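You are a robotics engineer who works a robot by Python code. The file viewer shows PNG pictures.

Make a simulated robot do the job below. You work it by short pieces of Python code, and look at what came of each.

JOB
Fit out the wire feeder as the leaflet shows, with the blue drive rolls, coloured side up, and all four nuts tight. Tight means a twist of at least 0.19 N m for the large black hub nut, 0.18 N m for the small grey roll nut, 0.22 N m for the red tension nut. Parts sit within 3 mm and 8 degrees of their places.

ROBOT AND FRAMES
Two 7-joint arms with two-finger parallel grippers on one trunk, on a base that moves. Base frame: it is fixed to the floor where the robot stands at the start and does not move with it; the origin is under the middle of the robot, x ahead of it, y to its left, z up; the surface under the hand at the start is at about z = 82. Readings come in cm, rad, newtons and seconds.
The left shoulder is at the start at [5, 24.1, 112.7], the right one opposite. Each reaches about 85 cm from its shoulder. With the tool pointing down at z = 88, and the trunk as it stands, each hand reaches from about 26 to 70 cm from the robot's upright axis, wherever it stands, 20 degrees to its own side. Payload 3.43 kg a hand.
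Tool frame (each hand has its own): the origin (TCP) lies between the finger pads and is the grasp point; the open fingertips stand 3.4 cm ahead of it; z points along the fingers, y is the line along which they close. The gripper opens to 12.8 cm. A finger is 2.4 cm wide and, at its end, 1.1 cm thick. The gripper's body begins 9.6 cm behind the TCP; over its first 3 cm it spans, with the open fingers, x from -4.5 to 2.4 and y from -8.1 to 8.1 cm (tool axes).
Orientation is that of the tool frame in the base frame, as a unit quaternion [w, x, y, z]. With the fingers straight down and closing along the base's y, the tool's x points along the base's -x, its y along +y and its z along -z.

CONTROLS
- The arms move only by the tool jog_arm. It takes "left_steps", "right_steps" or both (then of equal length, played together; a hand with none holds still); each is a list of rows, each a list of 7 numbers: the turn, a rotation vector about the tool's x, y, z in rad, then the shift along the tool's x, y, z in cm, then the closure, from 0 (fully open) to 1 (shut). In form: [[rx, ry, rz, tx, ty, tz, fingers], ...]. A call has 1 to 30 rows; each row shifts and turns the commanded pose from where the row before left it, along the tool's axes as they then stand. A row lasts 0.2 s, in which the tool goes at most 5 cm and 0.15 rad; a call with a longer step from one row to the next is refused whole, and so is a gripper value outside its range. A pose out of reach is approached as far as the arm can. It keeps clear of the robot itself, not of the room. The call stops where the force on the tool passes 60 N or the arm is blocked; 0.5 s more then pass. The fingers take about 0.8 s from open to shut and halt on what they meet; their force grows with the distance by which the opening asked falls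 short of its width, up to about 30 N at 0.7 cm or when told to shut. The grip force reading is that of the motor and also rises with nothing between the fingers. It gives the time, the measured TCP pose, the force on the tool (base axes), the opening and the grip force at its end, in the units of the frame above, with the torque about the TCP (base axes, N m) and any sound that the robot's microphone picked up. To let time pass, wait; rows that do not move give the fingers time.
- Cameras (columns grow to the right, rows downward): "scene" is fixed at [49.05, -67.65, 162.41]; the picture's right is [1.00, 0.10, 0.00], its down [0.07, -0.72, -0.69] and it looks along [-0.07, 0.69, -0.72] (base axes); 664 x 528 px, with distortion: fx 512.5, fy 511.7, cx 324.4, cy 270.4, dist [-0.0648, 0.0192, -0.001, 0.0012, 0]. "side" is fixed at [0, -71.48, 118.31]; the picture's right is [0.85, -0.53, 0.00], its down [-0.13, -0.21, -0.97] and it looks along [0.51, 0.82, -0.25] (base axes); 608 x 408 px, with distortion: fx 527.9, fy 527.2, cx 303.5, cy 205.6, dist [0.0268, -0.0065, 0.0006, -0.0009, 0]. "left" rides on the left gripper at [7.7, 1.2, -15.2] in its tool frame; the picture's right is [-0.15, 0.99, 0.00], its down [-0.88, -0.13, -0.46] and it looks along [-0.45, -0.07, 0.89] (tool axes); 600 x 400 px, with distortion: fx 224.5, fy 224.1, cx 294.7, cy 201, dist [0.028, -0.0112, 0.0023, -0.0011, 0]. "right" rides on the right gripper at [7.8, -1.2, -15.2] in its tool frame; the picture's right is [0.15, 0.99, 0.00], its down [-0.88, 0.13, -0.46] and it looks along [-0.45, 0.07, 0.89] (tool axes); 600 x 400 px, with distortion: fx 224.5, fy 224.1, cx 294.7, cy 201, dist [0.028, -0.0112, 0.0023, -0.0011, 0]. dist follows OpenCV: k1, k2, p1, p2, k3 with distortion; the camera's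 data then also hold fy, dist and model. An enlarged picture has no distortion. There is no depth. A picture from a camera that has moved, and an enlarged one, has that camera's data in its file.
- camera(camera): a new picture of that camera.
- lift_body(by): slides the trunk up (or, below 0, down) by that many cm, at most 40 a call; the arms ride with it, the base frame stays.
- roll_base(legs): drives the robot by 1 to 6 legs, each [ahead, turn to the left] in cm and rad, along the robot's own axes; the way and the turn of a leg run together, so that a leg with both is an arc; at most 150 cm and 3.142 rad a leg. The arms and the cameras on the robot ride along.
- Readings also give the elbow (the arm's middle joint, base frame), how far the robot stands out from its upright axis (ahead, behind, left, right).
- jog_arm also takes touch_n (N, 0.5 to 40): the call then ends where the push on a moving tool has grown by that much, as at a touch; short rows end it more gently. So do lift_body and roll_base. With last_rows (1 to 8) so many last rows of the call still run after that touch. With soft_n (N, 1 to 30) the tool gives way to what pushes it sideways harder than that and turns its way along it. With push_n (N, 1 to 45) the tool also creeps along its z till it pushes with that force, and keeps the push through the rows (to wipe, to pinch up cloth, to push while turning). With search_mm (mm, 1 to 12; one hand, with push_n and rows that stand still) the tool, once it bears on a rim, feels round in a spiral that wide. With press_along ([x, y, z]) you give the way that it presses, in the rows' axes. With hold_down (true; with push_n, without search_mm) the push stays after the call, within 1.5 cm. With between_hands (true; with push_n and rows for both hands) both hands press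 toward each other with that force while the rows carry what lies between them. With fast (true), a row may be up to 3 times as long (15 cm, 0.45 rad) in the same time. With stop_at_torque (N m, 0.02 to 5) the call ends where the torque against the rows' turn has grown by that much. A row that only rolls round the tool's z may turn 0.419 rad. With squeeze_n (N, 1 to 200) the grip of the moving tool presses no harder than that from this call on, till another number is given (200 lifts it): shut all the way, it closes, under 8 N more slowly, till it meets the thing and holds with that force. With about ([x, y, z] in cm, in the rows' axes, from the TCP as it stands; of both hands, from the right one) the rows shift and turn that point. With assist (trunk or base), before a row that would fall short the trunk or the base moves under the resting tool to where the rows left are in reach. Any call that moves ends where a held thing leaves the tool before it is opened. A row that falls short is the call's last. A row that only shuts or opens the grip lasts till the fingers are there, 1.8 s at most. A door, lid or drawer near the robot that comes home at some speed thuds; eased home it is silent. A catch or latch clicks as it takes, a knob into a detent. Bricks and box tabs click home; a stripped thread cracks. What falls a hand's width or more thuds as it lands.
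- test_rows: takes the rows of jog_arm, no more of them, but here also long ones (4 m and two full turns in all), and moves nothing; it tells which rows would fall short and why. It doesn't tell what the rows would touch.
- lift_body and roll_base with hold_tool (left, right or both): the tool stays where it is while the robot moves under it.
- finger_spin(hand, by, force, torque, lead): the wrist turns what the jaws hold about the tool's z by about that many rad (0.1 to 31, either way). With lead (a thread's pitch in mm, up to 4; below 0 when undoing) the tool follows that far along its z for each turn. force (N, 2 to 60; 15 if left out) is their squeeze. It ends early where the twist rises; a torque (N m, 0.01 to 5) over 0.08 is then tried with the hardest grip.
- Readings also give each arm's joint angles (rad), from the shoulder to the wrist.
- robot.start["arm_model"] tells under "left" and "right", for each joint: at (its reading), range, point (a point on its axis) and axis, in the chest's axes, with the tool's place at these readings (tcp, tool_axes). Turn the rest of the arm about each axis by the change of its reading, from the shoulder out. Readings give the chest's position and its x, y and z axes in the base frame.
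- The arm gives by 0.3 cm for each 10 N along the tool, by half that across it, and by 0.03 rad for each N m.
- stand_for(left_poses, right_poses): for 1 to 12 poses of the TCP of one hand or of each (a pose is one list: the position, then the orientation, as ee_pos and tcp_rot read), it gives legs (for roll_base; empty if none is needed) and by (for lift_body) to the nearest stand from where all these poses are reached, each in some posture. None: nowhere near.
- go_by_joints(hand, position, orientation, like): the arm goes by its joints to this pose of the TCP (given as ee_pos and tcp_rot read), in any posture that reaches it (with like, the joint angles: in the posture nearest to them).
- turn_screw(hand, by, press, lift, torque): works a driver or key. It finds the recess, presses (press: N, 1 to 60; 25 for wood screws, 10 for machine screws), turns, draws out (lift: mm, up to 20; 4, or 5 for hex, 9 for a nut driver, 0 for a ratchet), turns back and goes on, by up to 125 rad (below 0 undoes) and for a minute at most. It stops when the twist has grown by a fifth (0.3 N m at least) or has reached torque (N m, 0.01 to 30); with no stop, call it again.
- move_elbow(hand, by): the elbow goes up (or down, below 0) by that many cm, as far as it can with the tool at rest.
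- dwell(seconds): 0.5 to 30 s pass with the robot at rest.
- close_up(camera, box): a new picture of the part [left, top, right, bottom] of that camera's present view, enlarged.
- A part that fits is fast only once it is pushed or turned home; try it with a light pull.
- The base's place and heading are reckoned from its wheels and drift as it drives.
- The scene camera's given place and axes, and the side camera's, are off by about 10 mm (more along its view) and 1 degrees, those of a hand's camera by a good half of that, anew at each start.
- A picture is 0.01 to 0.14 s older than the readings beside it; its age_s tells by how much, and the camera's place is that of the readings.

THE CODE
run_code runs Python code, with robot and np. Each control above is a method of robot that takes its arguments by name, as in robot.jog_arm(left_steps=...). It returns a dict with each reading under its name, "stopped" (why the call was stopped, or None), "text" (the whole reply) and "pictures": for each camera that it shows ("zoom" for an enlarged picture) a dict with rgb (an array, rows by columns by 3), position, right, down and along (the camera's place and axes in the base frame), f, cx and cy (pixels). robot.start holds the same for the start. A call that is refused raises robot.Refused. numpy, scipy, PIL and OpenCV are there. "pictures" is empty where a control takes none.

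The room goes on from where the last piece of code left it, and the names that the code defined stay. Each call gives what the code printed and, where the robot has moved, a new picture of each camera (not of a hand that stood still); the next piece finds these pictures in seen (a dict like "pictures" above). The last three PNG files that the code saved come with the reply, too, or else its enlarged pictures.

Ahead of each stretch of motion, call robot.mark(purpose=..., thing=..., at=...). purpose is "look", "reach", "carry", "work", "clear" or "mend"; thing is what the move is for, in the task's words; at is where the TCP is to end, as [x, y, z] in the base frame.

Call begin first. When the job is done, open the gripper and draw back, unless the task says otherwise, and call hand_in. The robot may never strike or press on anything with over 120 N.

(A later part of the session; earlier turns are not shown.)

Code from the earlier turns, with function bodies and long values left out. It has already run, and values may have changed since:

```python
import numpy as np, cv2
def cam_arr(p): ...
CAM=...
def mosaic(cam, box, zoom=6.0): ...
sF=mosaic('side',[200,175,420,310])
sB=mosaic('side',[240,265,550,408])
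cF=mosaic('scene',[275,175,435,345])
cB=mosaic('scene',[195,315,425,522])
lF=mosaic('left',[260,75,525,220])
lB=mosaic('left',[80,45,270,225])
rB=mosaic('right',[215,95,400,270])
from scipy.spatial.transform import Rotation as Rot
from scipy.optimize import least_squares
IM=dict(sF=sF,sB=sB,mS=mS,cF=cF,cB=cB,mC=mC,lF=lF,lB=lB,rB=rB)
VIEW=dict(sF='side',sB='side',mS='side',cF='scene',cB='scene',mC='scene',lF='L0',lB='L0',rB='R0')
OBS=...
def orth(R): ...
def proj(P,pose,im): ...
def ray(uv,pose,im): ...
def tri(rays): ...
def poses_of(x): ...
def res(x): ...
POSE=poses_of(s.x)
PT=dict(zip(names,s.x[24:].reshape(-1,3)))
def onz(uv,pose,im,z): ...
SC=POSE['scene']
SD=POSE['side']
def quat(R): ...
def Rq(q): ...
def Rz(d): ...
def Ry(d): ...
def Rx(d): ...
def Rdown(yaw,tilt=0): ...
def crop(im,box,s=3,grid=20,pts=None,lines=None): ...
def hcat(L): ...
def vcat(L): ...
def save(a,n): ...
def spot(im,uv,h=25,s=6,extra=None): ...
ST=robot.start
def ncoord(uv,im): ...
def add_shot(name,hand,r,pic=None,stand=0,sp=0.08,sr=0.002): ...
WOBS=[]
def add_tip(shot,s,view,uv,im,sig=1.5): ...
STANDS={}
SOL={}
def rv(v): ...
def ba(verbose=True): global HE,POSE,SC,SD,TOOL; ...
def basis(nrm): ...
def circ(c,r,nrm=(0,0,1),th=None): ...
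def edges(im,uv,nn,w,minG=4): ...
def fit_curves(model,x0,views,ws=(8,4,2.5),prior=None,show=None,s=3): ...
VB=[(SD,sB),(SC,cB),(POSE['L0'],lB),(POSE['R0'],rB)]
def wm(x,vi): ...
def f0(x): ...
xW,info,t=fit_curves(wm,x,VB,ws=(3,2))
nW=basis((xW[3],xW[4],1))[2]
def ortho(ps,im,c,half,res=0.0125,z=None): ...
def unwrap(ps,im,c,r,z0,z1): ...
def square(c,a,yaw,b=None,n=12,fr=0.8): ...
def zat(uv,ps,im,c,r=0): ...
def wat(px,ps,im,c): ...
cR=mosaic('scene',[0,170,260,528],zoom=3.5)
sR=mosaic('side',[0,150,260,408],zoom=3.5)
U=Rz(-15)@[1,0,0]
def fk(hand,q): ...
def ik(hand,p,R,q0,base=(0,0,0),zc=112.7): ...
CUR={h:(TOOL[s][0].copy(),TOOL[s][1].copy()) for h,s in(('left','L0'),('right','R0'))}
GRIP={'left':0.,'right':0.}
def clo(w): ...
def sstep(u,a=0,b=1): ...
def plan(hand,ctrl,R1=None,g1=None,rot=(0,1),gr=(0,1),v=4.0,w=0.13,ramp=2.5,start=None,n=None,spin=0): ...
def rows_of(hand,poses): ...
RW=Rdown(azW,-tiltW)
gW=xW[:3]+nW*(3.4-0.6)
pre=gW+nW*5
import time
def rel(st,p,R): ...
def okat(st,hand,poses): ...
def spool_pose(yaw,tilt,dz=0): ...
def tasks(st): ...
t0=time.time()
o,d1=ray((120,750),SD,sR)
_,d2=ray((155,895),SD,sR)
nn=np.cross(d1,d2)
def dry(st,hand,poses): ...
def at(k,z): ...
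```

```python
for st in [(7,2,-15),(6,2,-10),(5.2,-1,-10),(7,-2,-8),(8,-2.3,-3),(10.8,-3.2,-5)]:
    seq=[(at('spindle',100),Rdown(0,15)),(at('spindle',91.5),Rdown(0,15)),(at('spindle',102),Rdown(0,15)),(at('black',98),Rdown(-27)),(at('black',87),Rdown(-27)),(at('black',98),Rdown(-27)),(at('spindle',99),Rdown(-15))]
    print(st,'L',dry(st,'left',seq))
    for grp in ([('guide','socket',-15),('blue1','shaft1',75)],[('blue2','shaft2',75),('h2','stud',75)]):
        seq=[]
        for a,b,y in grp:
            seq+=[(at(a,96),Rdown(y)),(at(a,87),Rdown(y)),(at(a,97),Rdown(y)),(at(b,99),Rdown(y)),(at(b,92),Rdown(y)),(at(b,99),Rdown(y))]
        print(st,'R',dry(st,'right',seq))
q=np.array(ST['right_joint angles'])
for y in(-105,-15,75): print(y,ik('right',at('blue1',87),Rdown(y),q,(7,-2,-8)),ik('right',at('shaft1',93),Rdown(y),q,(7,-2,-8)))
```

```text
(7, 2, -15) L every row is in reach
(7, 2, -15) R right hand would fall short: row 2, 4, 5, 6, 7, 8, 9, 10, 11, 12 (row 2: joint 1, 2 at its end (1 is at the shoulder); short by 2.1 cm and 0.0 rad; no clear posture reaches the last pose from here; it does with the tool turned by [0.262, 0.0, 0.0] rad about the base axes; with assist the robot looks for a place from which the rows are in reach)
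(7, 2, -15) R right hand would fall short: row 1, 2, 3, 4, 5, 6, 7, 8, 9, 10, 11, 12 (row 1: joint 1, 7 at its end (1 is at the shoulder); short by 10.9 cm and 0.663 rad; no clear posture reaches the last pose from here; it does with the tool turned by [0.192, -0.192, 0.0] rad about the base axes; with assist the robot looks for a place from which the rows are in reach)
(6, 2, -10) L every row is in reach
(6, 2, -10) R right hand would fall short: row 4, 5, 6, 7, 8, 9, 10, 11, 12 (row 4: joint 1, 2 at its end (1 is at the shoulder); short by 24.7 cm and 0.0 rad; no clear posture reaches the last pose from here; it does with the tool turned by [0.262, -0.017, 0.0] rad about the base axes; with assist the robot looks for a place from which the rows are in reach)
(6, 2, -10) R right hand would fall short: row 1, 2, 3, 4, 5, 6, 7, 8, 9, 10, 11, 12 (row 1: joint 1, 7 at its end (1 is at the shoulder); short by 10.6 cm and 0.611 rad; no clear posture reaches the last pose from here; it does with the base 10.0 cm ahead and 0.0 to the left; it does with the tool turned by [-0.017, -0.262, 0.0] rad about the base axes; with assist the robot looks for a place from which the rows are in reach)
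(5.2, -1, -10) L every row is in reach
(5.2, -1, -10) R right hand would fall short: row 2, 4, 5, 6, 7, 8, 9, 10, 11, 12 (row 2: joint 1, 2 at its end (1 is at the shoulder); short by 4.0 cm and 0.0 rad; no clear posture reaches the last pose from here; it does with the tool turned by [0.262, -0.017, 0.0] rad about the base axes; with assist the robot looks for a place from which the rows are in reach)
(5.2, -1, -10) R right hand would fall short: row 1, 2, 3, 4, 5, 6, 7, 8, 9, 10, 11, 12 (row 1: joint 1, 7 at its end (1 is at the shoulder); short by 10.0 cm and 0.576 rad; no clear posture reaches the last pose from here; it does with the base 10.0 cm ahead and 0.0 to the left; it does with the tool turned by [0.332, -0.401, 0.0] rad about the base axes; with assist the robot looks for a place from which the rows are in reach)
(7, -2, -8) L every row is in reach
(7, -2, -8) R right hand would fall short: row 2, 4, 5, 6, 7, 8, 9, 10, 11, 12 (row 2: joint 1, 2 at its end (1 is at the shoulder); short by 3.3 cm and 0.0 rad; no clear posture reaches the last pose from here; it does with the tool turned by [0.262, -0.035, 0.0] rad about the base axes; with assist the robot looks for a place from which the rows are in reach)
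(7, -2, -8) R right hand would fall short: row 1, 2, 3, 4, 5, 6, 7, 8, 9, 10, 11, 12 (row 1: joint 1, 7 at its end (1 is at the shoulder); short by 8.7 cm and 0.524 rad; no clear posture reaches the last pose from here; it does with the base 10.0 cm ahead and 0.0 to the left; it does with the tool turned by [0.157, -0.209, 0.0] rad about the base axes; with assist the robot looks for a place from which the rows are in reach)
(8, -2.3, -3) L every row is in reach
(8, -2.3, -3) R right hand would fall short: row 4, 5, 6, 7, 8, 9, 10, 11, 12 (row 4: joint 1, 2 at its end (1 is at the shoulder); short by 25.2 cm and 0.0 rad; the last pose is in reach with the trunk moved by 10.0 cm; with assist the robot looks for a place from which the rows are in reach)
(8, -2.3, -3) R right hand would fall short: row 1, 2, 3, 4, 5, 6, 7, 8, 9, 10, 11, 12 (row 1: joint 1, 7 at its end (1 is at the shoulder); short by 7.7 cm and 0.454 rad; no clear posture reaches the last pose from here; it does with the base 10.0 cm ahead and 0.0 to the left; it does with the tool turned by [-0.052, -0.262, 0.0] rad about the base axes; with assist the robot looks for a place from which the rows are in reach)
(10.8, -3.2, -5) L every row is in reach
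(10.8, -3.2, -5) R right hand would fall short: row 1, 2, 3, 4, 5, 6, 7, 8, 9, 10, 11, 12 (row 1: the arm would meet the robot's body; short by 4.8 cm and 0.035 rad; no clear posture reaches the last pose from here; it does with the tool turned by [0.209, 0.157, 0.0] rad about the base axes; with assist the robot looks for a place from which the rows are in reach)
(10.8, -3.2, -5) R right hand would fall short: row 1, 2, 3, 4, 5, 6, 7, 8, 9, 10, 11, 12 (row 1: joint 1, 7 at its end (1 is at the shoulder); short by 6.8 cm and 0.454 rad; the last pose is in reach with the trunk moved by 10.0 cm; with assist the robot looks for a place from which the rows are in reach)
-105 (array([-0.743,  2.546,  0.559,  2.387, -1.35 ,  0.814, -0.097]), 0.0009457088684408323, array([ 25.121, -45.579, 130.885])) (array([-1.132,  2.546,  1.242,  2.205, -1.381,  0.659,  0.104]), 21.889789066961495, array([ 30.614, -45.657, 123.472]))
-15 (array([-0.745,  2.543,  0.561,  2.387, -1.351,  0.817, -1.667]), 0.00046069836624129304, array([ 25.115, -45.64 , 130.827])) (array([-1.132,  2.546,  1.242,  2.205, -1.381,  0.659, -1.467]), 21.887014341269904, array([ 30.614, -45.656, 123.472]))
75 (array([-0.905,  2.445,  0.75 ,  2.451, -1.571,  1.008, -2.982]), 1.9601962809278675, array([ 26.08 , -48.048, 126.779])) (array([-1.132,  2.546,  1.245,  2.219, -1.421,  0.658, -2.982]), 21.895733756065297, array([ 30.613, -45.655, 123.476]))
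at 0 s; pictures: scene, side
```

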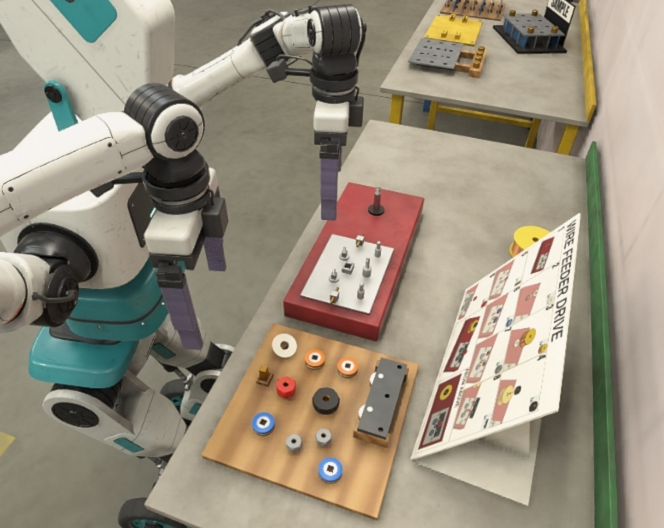

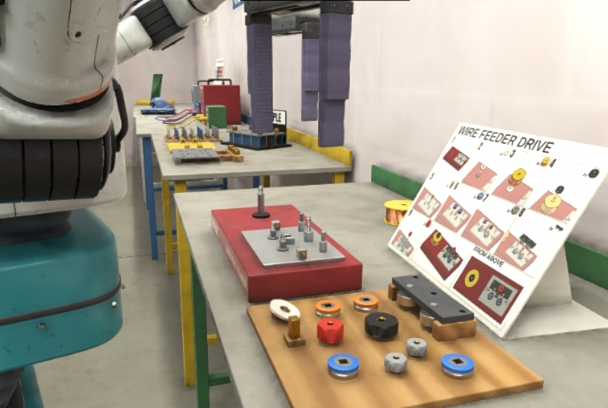

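```python
for st in [(4.1,1.2,-33),(2.4,2.2,-33),(2,3.5,-40),(5,0,-28)]:
    seq=[(at('spindle',100),Rdown(0,15)),(at('spindle',91.5),Rdown(0,15)),(at('spindle',102),Rdown(0,15)),(at('black',98),Rdown(3)),(at('black',87),Rdown(3)),(at('black',98),Rdown(3)),(at('spindle',99),Rdown(45))]
    print(st,'L',dry(st,'left',seq))
    for y in (75,-105):
      for grp in ([('guide','socket'),('blue1','shaft1')],[('blue2','shaft2'),('h2','stud')]):
        seq=[]
        for a,b in grp:
            seq+=[(at(a,96),Rdown(y)),(at(a,87),Rdown(y)),(at(a,97),Rdown(y)),(at(b,99),Rdown(y)),(at(b,92),Rdown(y)),(at(b,99),Rdown(y))]
        print('   ',y,dry(st,'left',seq))
st=(4.1,1.2,-33)
for y in(-105,-15,75):
    q=np.array(ST['left_joint angles'])
    for k,z in(('blue2',87),('guide',88),('shaft1',93),('spindle',97)):
        q,e,el=ik('left',at(k,z),Rdown(y),q,st);print(y,k,q,round(e,2),el)
```

```text
(4.1, 1.2, -33) L every row is in reach
    75 left hand would fall short: row 8 (row 8: the arm would meet the robot's body; short by 2.0 cm and 0.0 rad; another posture of the arm reaches the last pose; with assist the robot looks for a place from which the rows are in reach)
    75 every row is in reach
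    -105 every row is in reach
    -105 every row is in reach
(2.4, 2.2, -33) L every row is in reach
    75 every row is in reach
    75 every row is in reach
    -105 every row is in reach
    -105 every row is in reach
(2, 3.5, -40) L every row is in reach
    75 every row is in reach
    75 every row is in reach
    -105 every row is in reach
    -105 every row is in reach
(5, 0, -28) L every row is in reach
    75 left hand would fall short: row 8, 9 (row 8: the arm would meet the robot's body; short by 6.3 cm and 0.0 rad; another posture of the arm reaches the last pose; with assist the robot looks for a place from which the rows are in reach)
    75 every row is in reach
    -105 every row is in reach
    -105 every row is in reach
-105 blue2 [ 1.584 -0.129 -1.689  0.844  1.66  -1.489 -0.288] 0.0 [ 43.766  -2.887 112.85 ]
-105 guide [ 1.656  0.293 -1.689  1.972  1.61  -1.453  0.416] 0.0 [ 50.566   8.19  115.025]
-105 shaft1 [ 1.757  1.502 -1.598  2.399  1.697 -1.669 -0.353] 0.0 [ 41.605  42.305 113.405]
-105 spindle [ 1.805  1.911 -1.468  2.063  1.657 -1.893 -1.094] 0.0 [ 30.756  48.275 110.926]
-15 blue2 [ 1.596 -0.13  -1.715  0.844  1.687 -1.477  1.281] 0.0 [ 43.729  -2.921 113.16 ]
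-15 guide [ 1.682  0.29  -1.714  1.972  1.626 -1.427  1.985] 0.0 [ 50.477   8.135 115.779]
-15 shaft1 [ 1.785  1.501 -1.626  2.399  1.698 -1.667  1.217] 0.0 [ 41.602  42.305 113.464]
-15 spindle [ 1.832  1.91  -1.487  2.063  1.652 -1.902  0.478] 0.0 [ 30.841  48.232 110.68 ]
75 blue2 [ 1.618 -0.134 -1.762  0.844  1.738 -1.455  2.848] 0.0 [ 43.655  -2.977 113.738]
75 guide [ 2.474 -0.187 -2.458  1.973  2.623 -0.594  2.982] 0.0 [ 34.327   1.971 135.478]
75 shaft1 [ 2.668  1.451 -2.546  2.399  1.73  -1.573  2.774] 0.0 [ 41.19   42.406 116.207]
75 spindle [ 2.081  1.91  -1.67   2.063  1.606 -1.987  2.053] 0.0 [ 31.599  47.731 108.393]
at 0 s; pictures: scene, side
```

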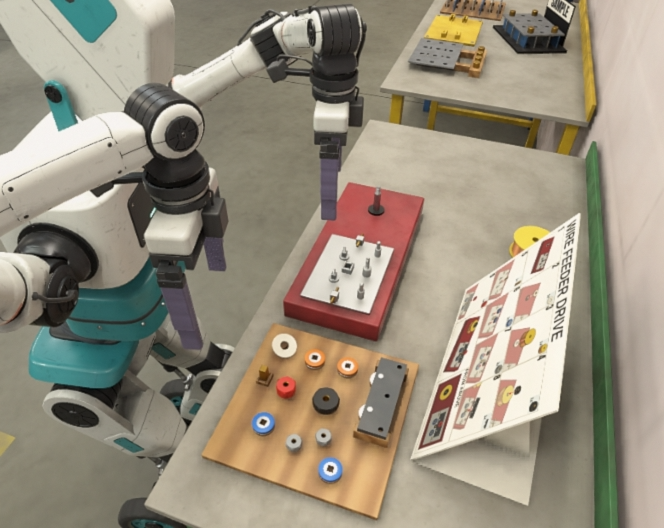

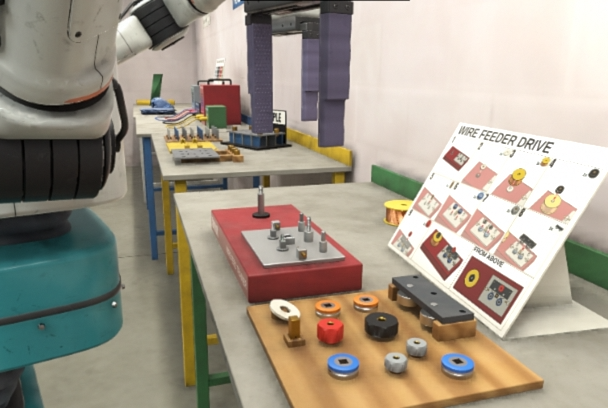

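```python
robot.mark(purpose='reach',thing='washer',at=[float(v) for v in gW])
r=robot.roll_base(legs=[[11.4,-0.576]]);LAST=r
print(r['text'])
```

```text
clock: 2.3
left_ee_pos: [49.16, -24.78, 114.6]
left_tcp_rot: [0.0, 0.289, 0.957, -0.001]
left_force: [0.0, 0.1, -0.6]
left_wrist_torque: [0.01, 0.03, -0.03]
left_gripper_width: 12.79
left_finger_force: 0.1
left_joint angles: [2.054, 0.216, -1.417, 1.302, 1.983, -1.923, 1.201]
left_elbow: [53.43, 2.6, 127.06]
right_ee_pos: [21.59, -38.94, 115.0]
right_tcp_rot: [0.0, 0.29, 0.957, 0.0]
right_force: [0.7, -0.3, -1.1]
right_wrist_torque: [0.0, -0.03, 0.01]
right_gripper_width: 12.81
right_finger_force: 0.0
right_joint angles: [-0.058, 2.365, 0.717, 2.046, -0.6, 1.614, -2.313]
right_elbow: [-7.67, -44.9, 135.67]
trunk travel left (down, up): [-29.8, 10.3]
robot x, y, heading: [10.54, -3.26, -0.594]
stands out: [48.4, 28.0, 35.3, 52.2]
chest position: [10.68, -3.27, 112.76]
chest axes: [[0.8313, -0.5558, -0.0001], [0.5558, 0.8313, 0.0], [0.0001, -0.0001, 1.0]]
at 2 s; pictures: scene, right, left, side
```

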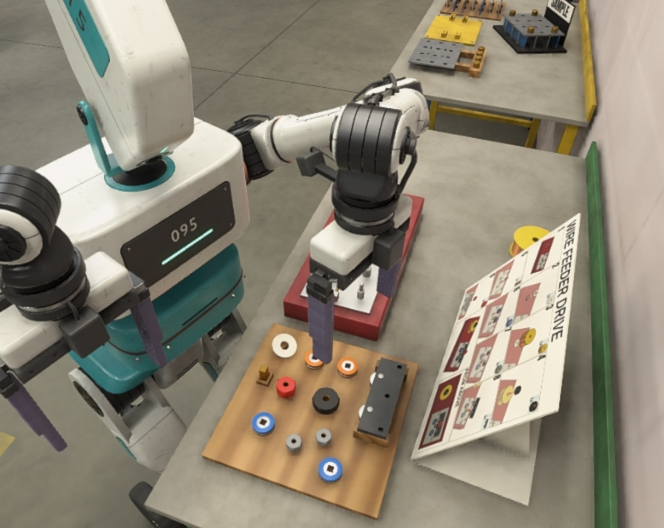

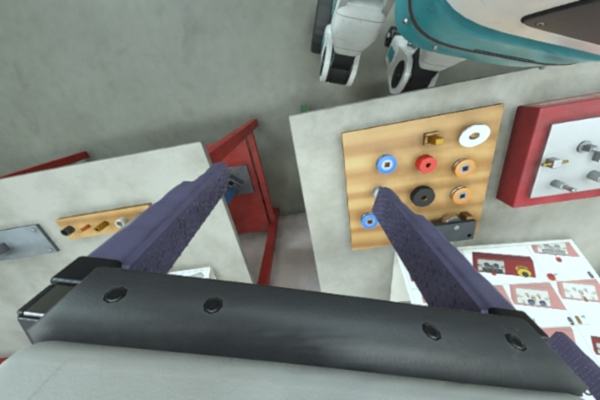

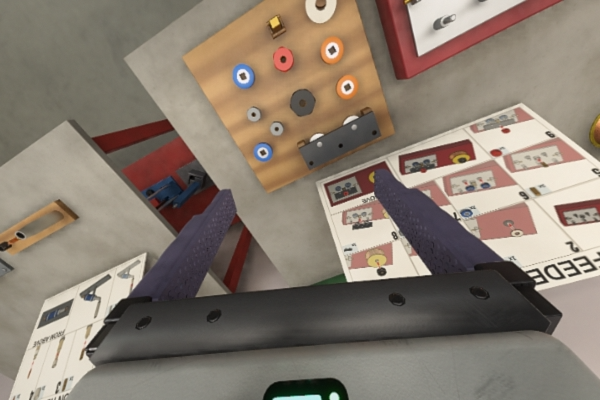

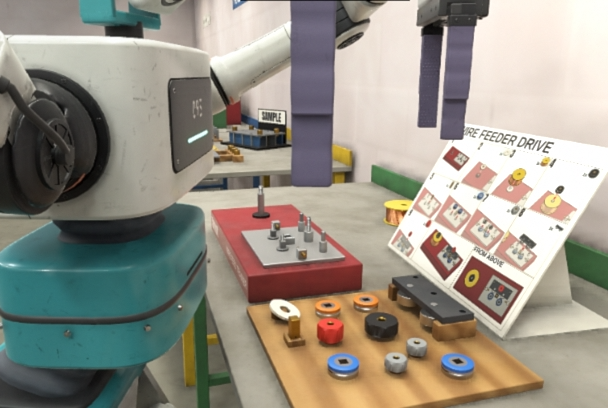

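```python
VF=[(SD,sF),(SC,cF),(POSE['L0'],lF)]
RAD={'blue1':1.097,'blue2':1.097,'or1':1.097,'or2':1.097,'black':2.195,'red':1.598,'grey1':1.2,'grey2':1.2}
T=[]
for nme,r0,vs in [('h1',.45,[VB[0],VB[1],VB[3]]),('h2',.45,VB),('h3',.45,VB),('spindle',.4,VF[1:]),('pinA',.27,VF[1:]),('pinB',.27,VF[1:]),('stud',.3,VF[1:]),('shaft1',.2,VF[1:]),('shaft2',.2,VF[1:])]:
    x,info,t=fit_curves(lambda x,vi:[circ(x[:3],x[3])],[*PT[nme],r0],vs,ws=(2,1.5));print(nme,x,x[:3]-PT[nme],info);T.append(t);RAD[nme]=x[3]
save(hcat([vcat(T[:3]),vcat(T[3:6]),vcat(T[6:])]),'a.png')
def full(cam): return mosaic(cam,[0,0,600,300])
t0=time.time();L1=full('left');print(time.time()-t0,L1['rgb'].shape)
STANDS[1]=np.array([10.6,-3.26,0])
def reading_pose(r,hand='left',stand=None):
    stand=STAND if stand is None else stand
    p=np.array(r[hand+'_ee_pos'],float);R=Rq(r[hand+'_tcp_rot'])
    if ('stand',stand) in SOL:
        e=SOL['stand',stand];Q=rv([0,0,e[2]]);c=STANDS[stand];p=Q@(p-c)+c+[e[0],e[1],0];R=Q@R
    return p,R
STAND=1
def cam_of(tool,hand='left'): return (tool[0]+tool[1]@HE[hand][0],HE[hand][1]@tool[1].T)
ps=cam_of(reading_pose(LAST))
save(crop(L1,[1200,0,3000,1100],0.9,0,lines=[proj(circ(PT[k],RAD[k]),ps,L1) for k in RAD]),'b.png')
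```

```text
h1 [ 57.557 -13.942  86.702   0.441] [ 0.007  0.002 -0.004] (0.10730395390487227, 219, 219)
h2 [ 55.324 -20.042  86.698   0.441] [ 0.002 -0.004 -0.006] (0.16061074153196261, 292, 292)
h3 [ 54.238 -26.457  86.699   0.443] [ 0.001 -0.014  0.003] (0.12132290295608711, 275, 292)
spindle [53.128 30.57  94.045  0.399] [ 0.022 -0.057  0.104] (0.2019265386521414, 140, 146)
pinA [53.432 13.952 91.617  0.276] [0.016 0.012 0.062] (0.1447207001784226, 146, 146)
pinB [50.108  1.436 91.601  0.273] [ 0.005 -0.     0.044] (0.12184167119160055, 146, 146)
stud [51.203  7.848 92.614  0.3  ] [0.023 0.006 0.085] (0.15025026129291624, 99, 146)
shaft1 [46.309 12.757 90.771  0.195] [-0.005 -0.019  0.069] (0.10983538140687955, 140, 146)
shaft2 [44.519  6.019 90.771  0.197] [0.016 0.011 0.06 ] (0.10017748372971733, 141, 146)
32.0028281211853 (1818, 3633, 3)
at 2 s; pictures: a.png, b.png
```

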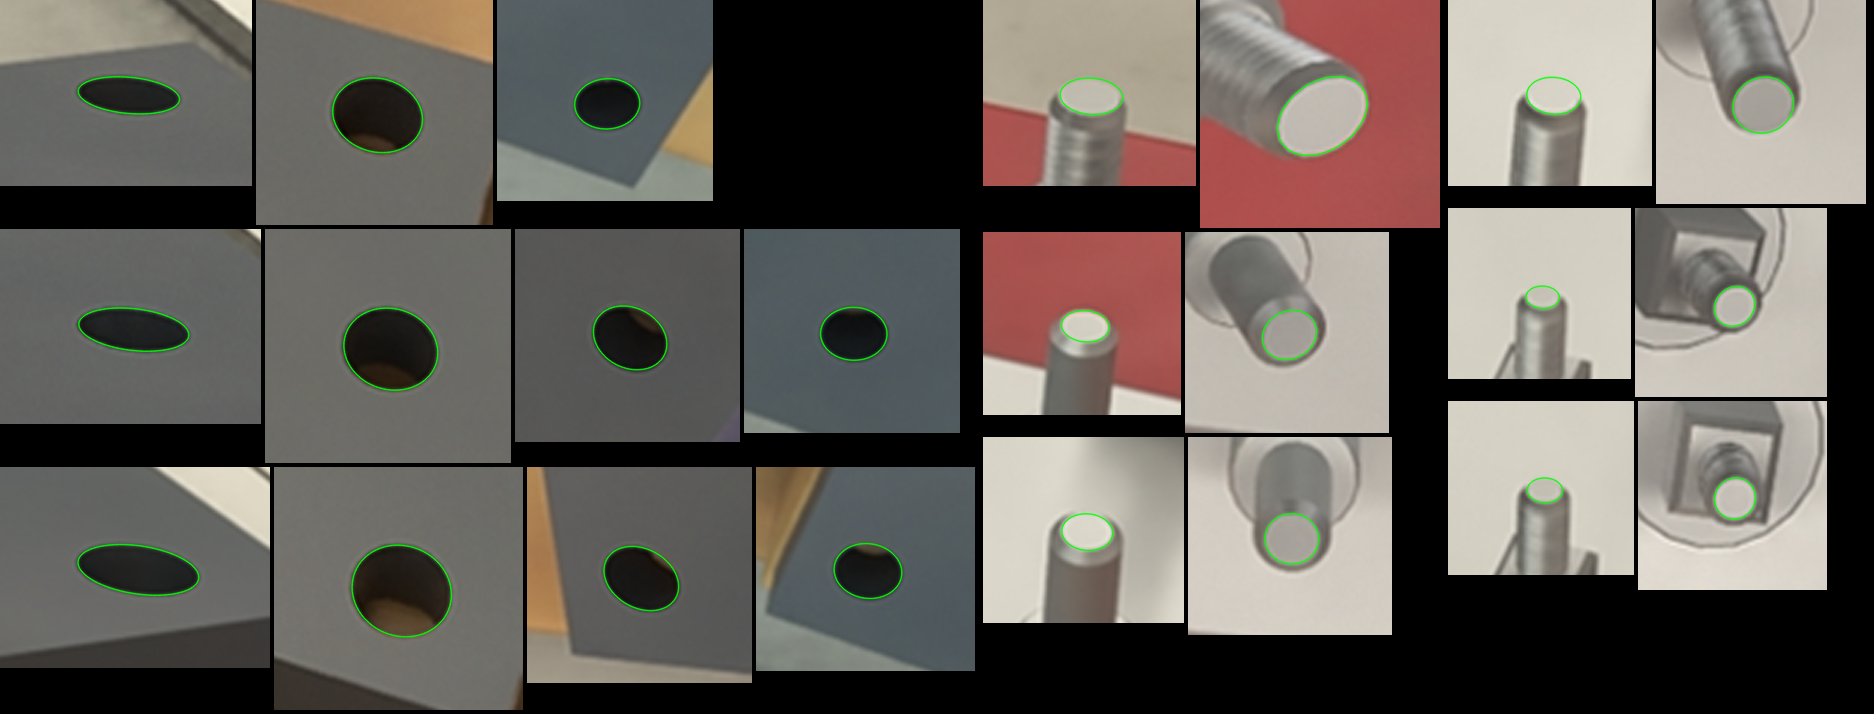

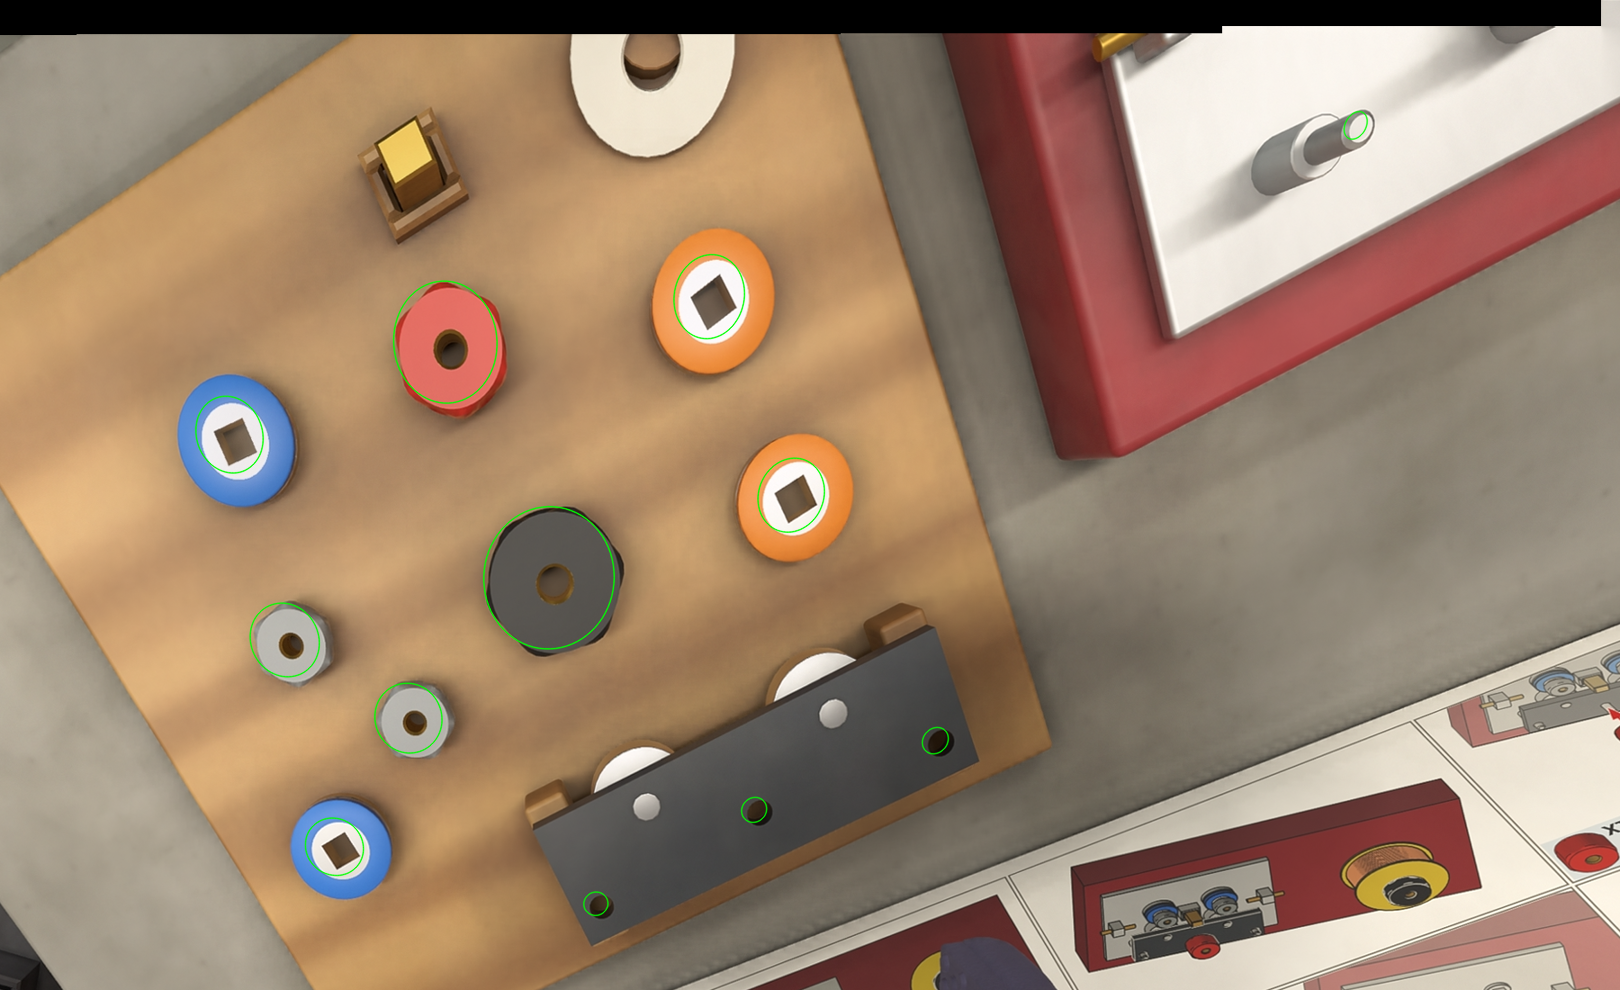

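```python
RAD.update(h1=.441,h2=.441,h3=.441,pinA=.275,pinB=.275,shaft1=.196,shaft2=.196)
def obs_circle(k,ps,im,shift=(0,0),ws=(3,1.5),c=None):
    c=PT[k] if c is None else c
    c0=onz(proj(c,ps,im)[0]+shift,ps,im,c[2])
    x,info,t=fit_curves(lambda x,vi:[circ([x[0],x[1],c[2]],RAD[k])],c0[:2],[(ps,im)],ws=ws,s=2)
    return proj([x[0],x[1],c[2]],ps,im)[0],info,t
def set_obs(k,view,uv,im,sig):
    WOBS[:]=[o for o in WOBS if o[:2]!=(k,view)];WOBS.append((k,view,ncoord(uv,im),im['f'],sig))
for k,dz in dict(spindle=.07,pinA=.06,pinB=.045,stud=.085,shaft1=.06,shaft2=.06).items(): PT[k]=PT[k]+[0,0,dz]
T=[]
for k in RAD:
    for imn in OBS[k]:
        uv,info,t=obs_circle(k,POSE[VIEW[imn]],IM[imn],ws=(2,1.5))
        if imn=='sF': T.append(t);print(k,uv-OBS[k][imn],info)
        if info[1]>0.4*info[2]: set_obs(k,VIEW[imn],uv,IM[imn],0.5 if imn=='sF' else 0.25)
def rawpix(P,ps,cam):
    C=CAM[cam];q=ps[1]@(np.asarray(P)-ps[0])
    if q[2]<=0 or np.hypot(q[0],q[1])/q[2]>1.7: return np.array([-999.,-999])
    K=np.array([[C['fx'],0,C['cx']],[0,C['fy'],C['cy']],[0,0,1]])
    return cv2.projectPoints(q[None],np.zeros(3),np.zeros(3),K,np.array(C['dist'],float))[0][0,0]
def tile(cam,P,ps,zoom=6):
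    C=CAM[cam];u,v=rawpix(P,ps,cam);tw=int(round(C['W']/zoom));th=int(round(C['H']/zoom))
    l=int(np.clip(u-tw/2,0,C['W']-tw));t=int(np.clip(v-th/2,0,C['H']-th))
    return robot.close_up(camera=cam,box=[l,t,l+tw,t+th])['pictures']['zoom']
def hidden(P,tool,w,held=None):
    c=HE['left'][0];q=tool[1].T@(np.asarray(P)-tool[0]);S=c+np.linspace(0,1,400)[:,None]*(q-c)
    fing=(np.abs(S[:,0])<1.4)&(np.abs(S[:,1])>w/2-.2)&(np.abs(S[:,1])<w/2+np.where(S[:,2]>0,1.3,2.1))&(S[:,2]<3.5)&(S[:,2]>-10)
    body=(S[:,2]<-9.4)&(S[:,0]<2.6)&(np.abs(S[:,1])<8.3)
    h=False
    if held is not None: h=((np.hypot(S[:,0],S[:,1])<held[0]+.2)&(S[:,2]>held[1])&(S[:,2]<held[2])).any()
    return bool(fing.any() or body.any() or h)
ACTIVE=set(RAD)
def score_map(k,ps,im,S):
    g=cv2.GaussianBlur(im['rgb'].astype(np.float32),(0,0),1.2);gx=cv2.Sobel(g,cv2.CV_32F,1,0)/8;gy=cv2.Sobel(g,cv2.CV_32F,0,1)/8
    uv=proj(circ(PT[k],RAD[k]),ps,im);t=np.gradient(uv,axis=0);t/=np.linalg.norm(t,axis=1)[:,None];sc=np.zeros((2*S+1,2*S+1))
    for p,tt in zip(uv[:-1:2],t[:-1:2]):
        M=np.array([[1,0,S-p[0]],[0,1,S-p[1]]]);a=cv2.warpAffine(gx,M,sc.shape)*-tt[1]+cv2.warpAffine(gy,M,sc.shape)*tt[0]
        sc+=np.sqrt(np.linalg.norm(a,axis=2))
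    return sc/36
NS=[0]
def observe(r=None,held=None,S=14,skip=(),sp=0.09,verbose=False,fname='obs.png',guess=None):
    r=LAST if r is None else r
    tool=reading_pose(r) if guess is None else guess;ps=cam_of(tool);w=r['left_gripper_width'];ims={}
    for k in sorted(ACTIVE-set(skip)):
        ring=circ(PT[k],RAD[k])[::9];px=np.array([rawpix(p,ps,'left') for p in ring])
        if px.min()<5 or px[:,0].max()>594 or px[:,1].max()>394: continue
        if any(hidden(p,tool,w,held) for p in ring): continue
        ext=np.ptp(px,axis=0);ims[k]=tile('left',PT[k],ps,min(6,400/(ext[1]+12)))
    sc=sum(score_map(k,ps,im,S) for k,im in ims.items());j,i=np.unravel_index(sc.argmax(),sc.shape);sh=np.array([i-S,j-S],float)
    NS[0]+=1;name='L%d'%NS[0];ks=list(ims)
    # per landmark search near the common shift
    uvs={}
    for k in ks:
        m=score_map(k,ps,ims[k],S);Y,X=np.mgrid[-S:S+1,-S:S+1];m=m*np.exp(-((X-sh[0])**2+(Y-sh[1])**2)/(2*12**2));j,i=np.unravel_index(m.argmax(),m.shape)
        uvs[k]=proj(PT[k],ps,ims[k])[0]+[i-S,j-S]
    def tl(d): return (tool[0]+d[:3],rv(d[3:])@tool[1])
    d=least_squares(lambda d:np.r_[np.concatenate([proj(PT[k],cam_of(tl(d)),ims[k])[0]-uvs[k] for k in ks]),d[:3]/.2,d[3:]/.003],np.zeros(6),loss='soft_l1').x
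    ps=cam_of(tl(d));T=[];used=[]
    for k in ks:
        uv,info,t=obs_circle(k,ps,ims[k],ws=(2.5,1.5));good=info[1]>0.55*info[2]
        t=cv2.resize(t,(150,150));cv2.putText(t,k+(' ok' if good else ' BAD'),(2,12),0,0.45,(255,0,255),1);T.append(t)
        if good: set_obs(k,name,uv,ims[k],0.3);used.append(k)
    add_shot(name,'left',r,ims[ks[0]],STAND,sp=sp)
    rr=ba(verbose);save(hcat(T),fname)
    e=[np.abs(rr[2*i:2*i+2]).max()*o[4] for i,o in enumerate(WOBS) if o[1]==name]
    p,R=TOOL[name]
    print(name,used,'max res',np.round(max(e),2),'| tool',p,'minus cmd',p-CUR['left'][0],'rot deg',np.degrees(Rot.from_matrix(R@CUR['left'][1].T).as_rotvec()),'| vs reading',SOL['shot',name][:3],np.degrees(SOL['shot',name][3:]))
    return name
save(hcat(T),'a.png')
n=observe(verbose=True)
for k in PT: print(k,PT[k])
```

```text
spindle [ 1.17  -1.677] (0.09825717803822195, 60, 73)
pinA [-0.102 -0.861] (0.16632467820730656, 61, 73)
pinB [-0.113 -1.144] (0.0763300088855265, 66, 73)
stud [-0.419 -1.175] (0.13440520180454024, 60, 73)
shaft1 [ 2.884 -2.458] (1.0218806133539955, 36, 73)
shaft2 [ 0.634 -0.576] (0.28246995996562185, 57, 73)
cost 40.67850583908703 rms world 0.5823921639893377
('fix', 'side') [0.079 0.167 0.02 ] [-0.049 -0.332 -0.408]
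('fix', 'scene') [-1.205  0.093  0.552] [ 1.404 -0.216 -1.184]
('he', 'left') [ 0.825 -0.533 -0.114] [ 0.404  0.187 -0.309]
('he', 'right') [-0.217 -0.367  0.766] [ 1.122  0.188 -0.226]
('shot', 'L0') [ 0.014 -0.022 -0.07 ] [-0.035  0.039  0.062]
('shot', 'R0') [-0.006  0.02   0.052] [ 0.044  0.006 -0.003]
('shot', 'L1') [-0.     0.     0.013] [-0.023 -0.038 -0.   ]
('stand', 1) [-0.132  0.089 -0.004]
('tip', 0) [-0.031  0.054 -0.005]
  out shaft1 side [-2.32   1.191]
L1 ['black', 'blue1', 'blue2', 'grey1', 'grey2', 'h1', 'h2', 'h3', 'or1', 'or2', 'pinB', 'red'] max res 0.16 | tool [ 48.87  -24.799 114.687] minus cmd [  5.04  -28.216  -0.033] rot deg [ -0.103  -0.045 -33.993] | vs reading [-0.     0.     0.013] [-0.023 -0.038 -0.   ]
spindle [53.076 30.483 94.046]
pinA [53.401 13.926 91.601]
stud [51.169  7.829 92.603]
pinB [50.082  1.426 91.595]
shaft1 [46.289 12.722 90.776]
shaft2 [44.498  6.003 90.757]
c1 [43.194 20.124 87.701]
c2 [38.167  1.103 87.688]
c3 [51.951 -2.553 87.703]
c4 [56.956 16.559 87.695]
red [ 37.672 -18.583  85.832]
black [ 44.883 -20.583  85.426]
grey1 [ 40.259 -28.73   85.034]
grey2 [ 45.005 -27.328  85.032]
blue1 [ 34.693 -25.575  84.651]
blue2 [ 46.515 -32.738  84.641]
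or1 [ 42.144 -11.593  84.642]
or2 [ 48.337 -12.928  84.639]
h1 [ 57.532 -13.944  86.712]
h2 [ 55.296 -20.041  86.711]
h3 [ 54.211 -26.452  86.712]
riv1 [ 54.216 -16.144  86.824]
riv2 [ 52.414 -22.884  86.808]
guide [ 33.429 -16.289  86.764]
washer [36.141 -9.187 84.537]
spool [89.862 23.777 86.427]
socket [47.251  8.895 89.062]
at 2 s; pictures: a.png, obs.png
```

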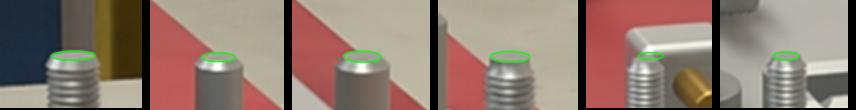

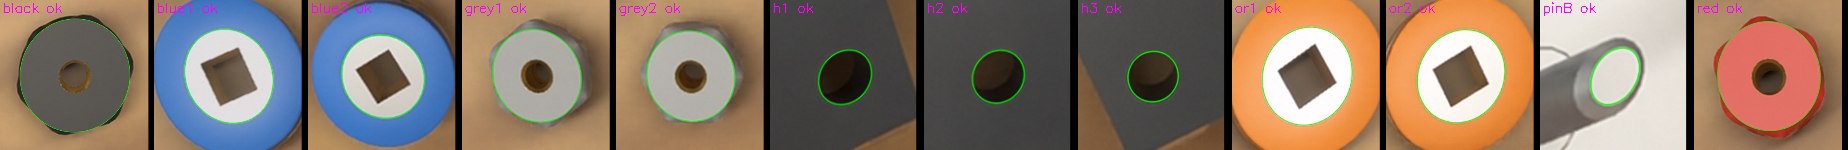

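```python
set_obs('shaft1','side',(436.4,290.3),sF,0.7)
CUR['left']=tuple(a.copy() for a in TOOL['L1'])
VB=[(SD,sB),(SC,cB),(POSE['L0'],lB),(POSE['R0'],rB)]
xW,info,t=fit_curves(wm,xW,VB,ws=(3,2));nW=basis((xW[3],xW[4],1))[2]
tiltW=np.degrees(np.arccos(nW[2]));azW=np.degrees(np.arctan2(nW[1],nW[0]));RW=Rdown(azW,-tiltW)
gW=xW[:3]+nW*(3.4-0.6);pre=gW+nW*4.5
def brief(r):
    p,R=reading_pose(r)
    print('t',r['clock'],'stopped',r['stopped'],'pos',p,'-cmd',p-CUR['left'][0],'drot',np.degrees(Rot.from_matrix(R@CUR['left'][1].T).as_rotvec()),'F',r['left_force'],'T',r['left_wrist_torque'],'w',r['left_gripper_width'],'gf',r['left_finger_force'],'q',r['left_joint angles'],'chest z',r['chest position'][2])
    for l in r['text'].split('\n'):
        if not l.startswith(('clock','left_','right_','trunk','robot x','stands','chest')): print('  >>',l)
def go(poses,purpose,thing,test=True,**kw):
    global LAST
    rows=rows_of('left',poses)
    if test:
        t=robot.test_rows(left_steps=rows)['text']
        if 'every row' not in t: raise RuntimeError(t)
    robot.mark(purpose=purpose,thing=thing,at=[float(v) for v in poses[-1][0]])
    r=robot.jog_arm(left_steps=rows,**kw);LAST=r
    CUR['left']=(poses[-1][0].copy(),poses[-1][1].copy());GRIP['left']=poses[-1][2]
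    brief(r)
    if r['stopped']: CUR['left']=reading_pose(r)
    return r
PL=plan('left',[pre+nW*10,pre],RW,clo(6.6),rot=(0,.9))
r=go(PL,'reach','washer')
n=observe(verbose=True)
```

```text
t 4.7 stopped None pos [ 38.457 -11.229  91.4  ] -cmd [ 0.165 -0.053  0.169] drot [-0.186  0.06   0.047] F [-0.6, -0.4, 0.0] T [-0.04, -0.02, 0.01] w 6.79 gf 0.1 q [1.682, 0.501, -1.681, 2.018, 2.032, -1.567, 1.337] chest z 112.75
  >> left joints allow a turn about the tool's z of: [4.363, -2.269]
cost 32.210533373023814 rms world 0.4322691503311013
('fix', 'side') [0.007 0.023 0.038] [-0.038 -0.31  -0.403]
('fix', 'scene') [-1.164 -0.038  0.669] [ 1.406 -0.202 -1.179]
('he', 'left') [ 0.835 -0.536 -0.179] [ 0.397  0.227 -0.327]
('he', 'right') [-0.205 -0.375  0.713] [ 1.112  0.208 -0.232]
('shot', 'L0') [ 0.03   0.011 -0.08 ] [-0.032  0.026  0.056]
('shot', 'R0') [-0.022 -0.011  0.046] [ 0.04   0.008 -0.   ]
('shot', 'L1') [-0.065  0.024 -0.007] [-0.022 -0.025 -0.041]
('shot', 'L2') [ 0.065 -0.024  0.036] [ 0.024 -0.016  0.058]
('stand', 1) [-0.039 -0.003 -0.003]
('tip', 0) [-0.029  0.07  -0.012]
L2 ['or1', 'pinB', 'shaft2'] max res 0.05 | tool [ 38.469 -11.34   91.319] minus cmd [ 0.177 -0.164  0.089] rot deg [-0.162  0.044  0.142] | vs reading [ 0.065 -0.024  0.036] [ 0.024 -0.016  0.058]
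at 5 s; pictures: scene, left, side, obs.png
```

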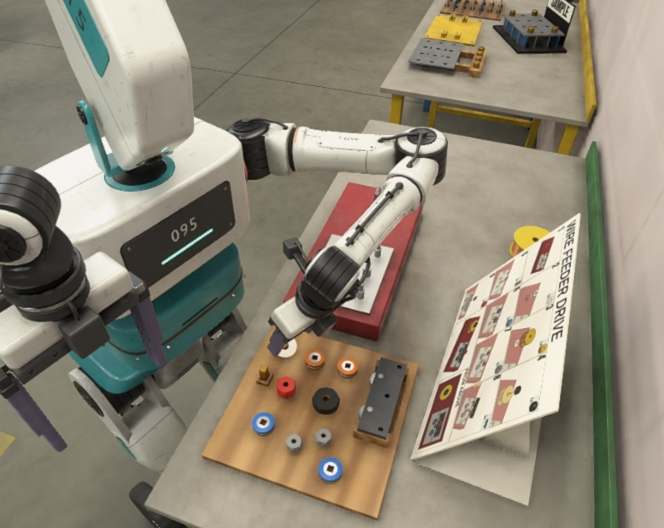

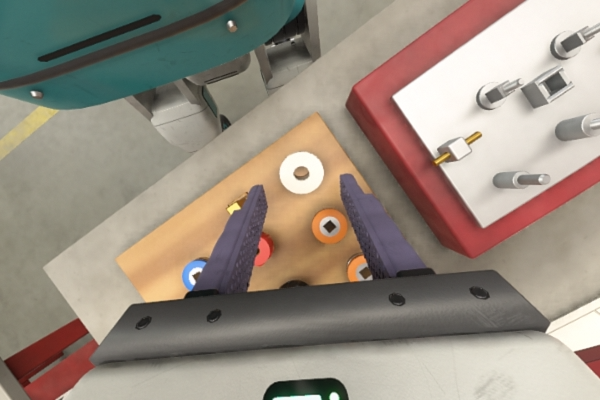

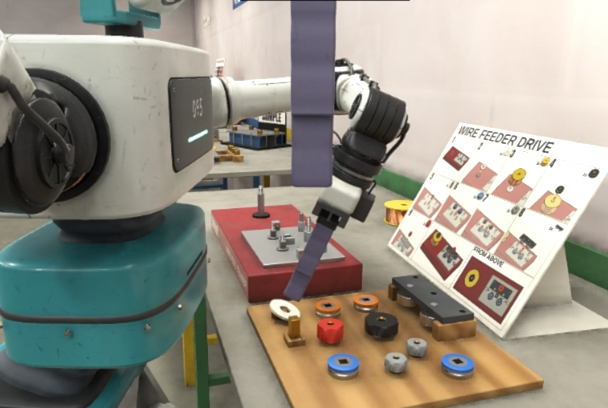

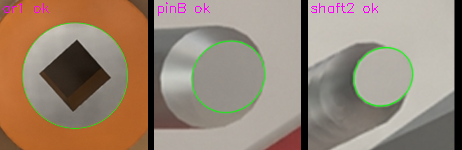

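```python
def finger_lines(tool,w):
    L=[]
    for s in(1,-1):
        a=s*(w/2+.06);b=s*(w/2+1.15)
        L.append(np.array([[1.17,a,0],[1.17,a,3.39],[-1.17,a,3.39],[-1.17,a,0]]));L.append(np.array([[1.17,a,3.39],[1.17,b,3.39],[-1.17,b,3.39],[-1.17,a,3.39]]))
    return [tool[0]+l@tool[1].T for l in L]
def over(ps,im,Ls,s=1.0): return crop(im,[0,0,im['rgb'].shape[1],im['rgb'].shape[0]],s,0,lines=[proj(l,ps,im) for l in Ls])
VB=[(SD,sB),(SC,cB),(POSE['L0'],lB),(POSE['R0'],rB)]
tl=TOOL[n];ps=POSE[n]
imW=tile('left',xW[:3],ps)
xW,info,t=fit_curves(wm,xW,VB+[(ps,imW)],ws=(3,2));print(xW,info,'in tool',tl[1].T@(xW[:3]-tl[0]))
c=tl[0]+tl[1][:,2]*4;Ls=finger_lines(tl,LAST['left_gripper_width'])+wm(xW,0)
save(vcat([hcat([over(SD,tile('side',c,SD),Ls,1.4),over(ps,tile('left',c,ps,4.5),Ls,1.4)]),t]),'a.png')
```

```text
[36.154 -9.201 84.472  0.318 -0.295  2.383] (0.16285673784051857, 350, 365) in tool [0.183 0.02  7.536]
at 5 s; pictures: none, as the robot has not moved
```

View /workdir/runs/start0/a.png

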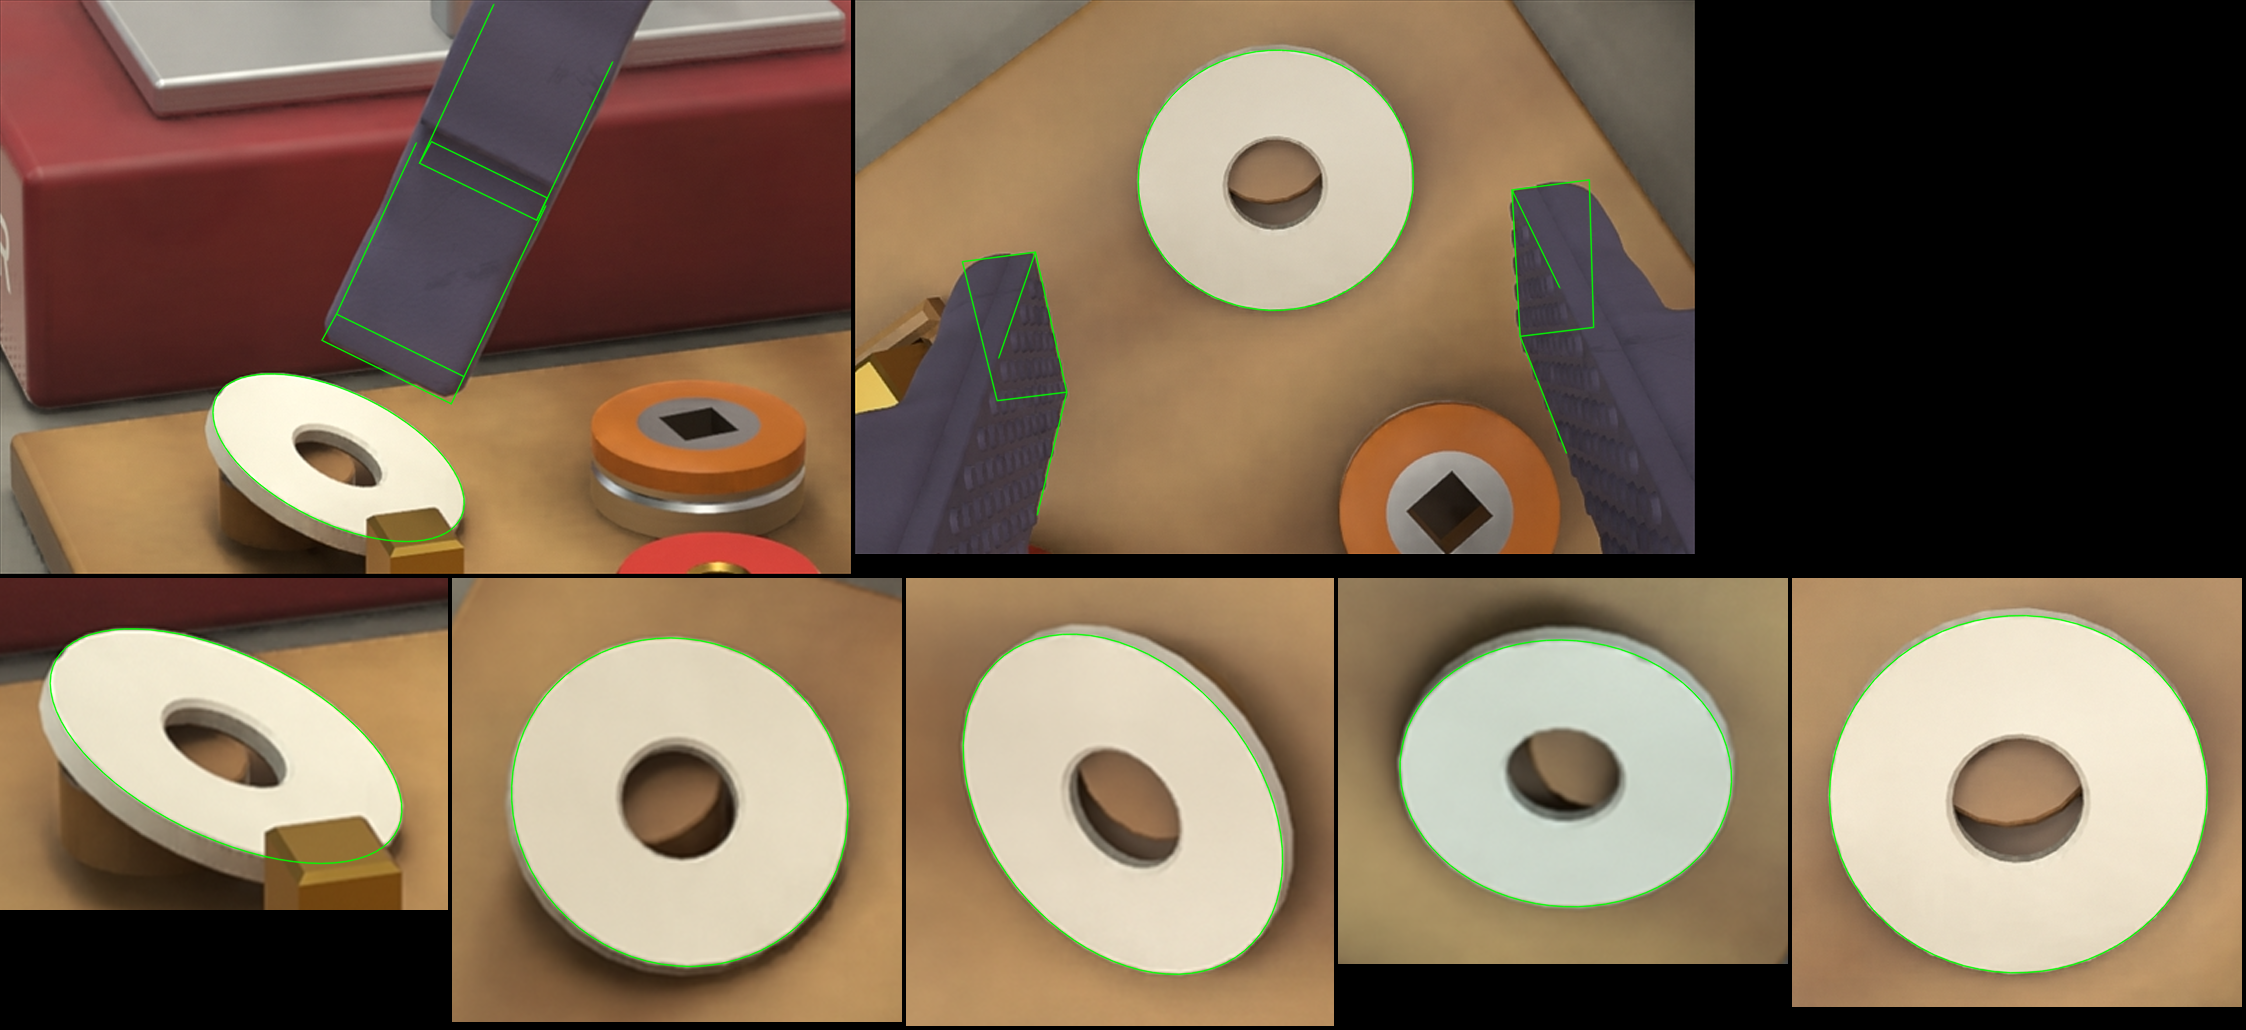

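```python
def sync(n): CUR['left']=tuple(a.copy() for a in TOOL[n])
def hold(g,n=1,at_=None): 
    p,R=CUR['left'] if at_ is None else at_[:2]
    return [(p.copy(),R.copy(),g)]*n
sync(n);nW=basis((xW[3],xW[4],1))[2];gW=xW[:3]+nW*(3.4-0.62)
PL=plan('left',[gW],RW,clo(6.0),v=1.5,ramp=1.5)
r=go(PL+hold(1.0,1,PL[-1]),'reach','washer',squeeze_n=12)
def inhand_circle(rad,z,im=None,x0=None,free_r=False,ws=(14,6,3,1.5),th=None,zoom=5):
    ps=HE['left'];im=tile('left',[0,0,z],ps,zoom) if im is None else im
    ths=[np.radians(np.linspace(-62,62,40)),np.radians(np.linspace(118,242,40))] if th is None else th
    x,info,t=fit_curves(lambda x,vi:[circ(x[:3],rad,(x[3],x[4],1),a) for a in ths],[0,0,z,0,0] if x0 is None else x0,[(ps,im)],ws=ws,prior=[1,1,1,.05,.05])
    return x,info,t,im
x,info,t,im=inhand_circle(2.383,2.78);print(x,info);save(hcat([im['rgb'],t]),'w1.png')
```

```text
t 7.6 stopped None pos [36.85  -9.848 86.75 ] -cmd [-0.116  0.105 -0.272] drot [ 0.385 -0.02  -0.056] F [0.7, 0.2, -0.3] T [-0.02, 0.05, 0.0] w 4.67 gf 12.0 q [1.621, 0.499, -1.766, 2.086, 1.934, -1.475, 1.375] chest z 112.75
  >> left joints allow a turn about the tool's z of: [4.363, -2.269]
[-0.019  0.     2.463 -0.037 -0.022] (0.2114373877074917, 72, 80)
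at 8 s; pictures: scene, left, side, w1.png
```

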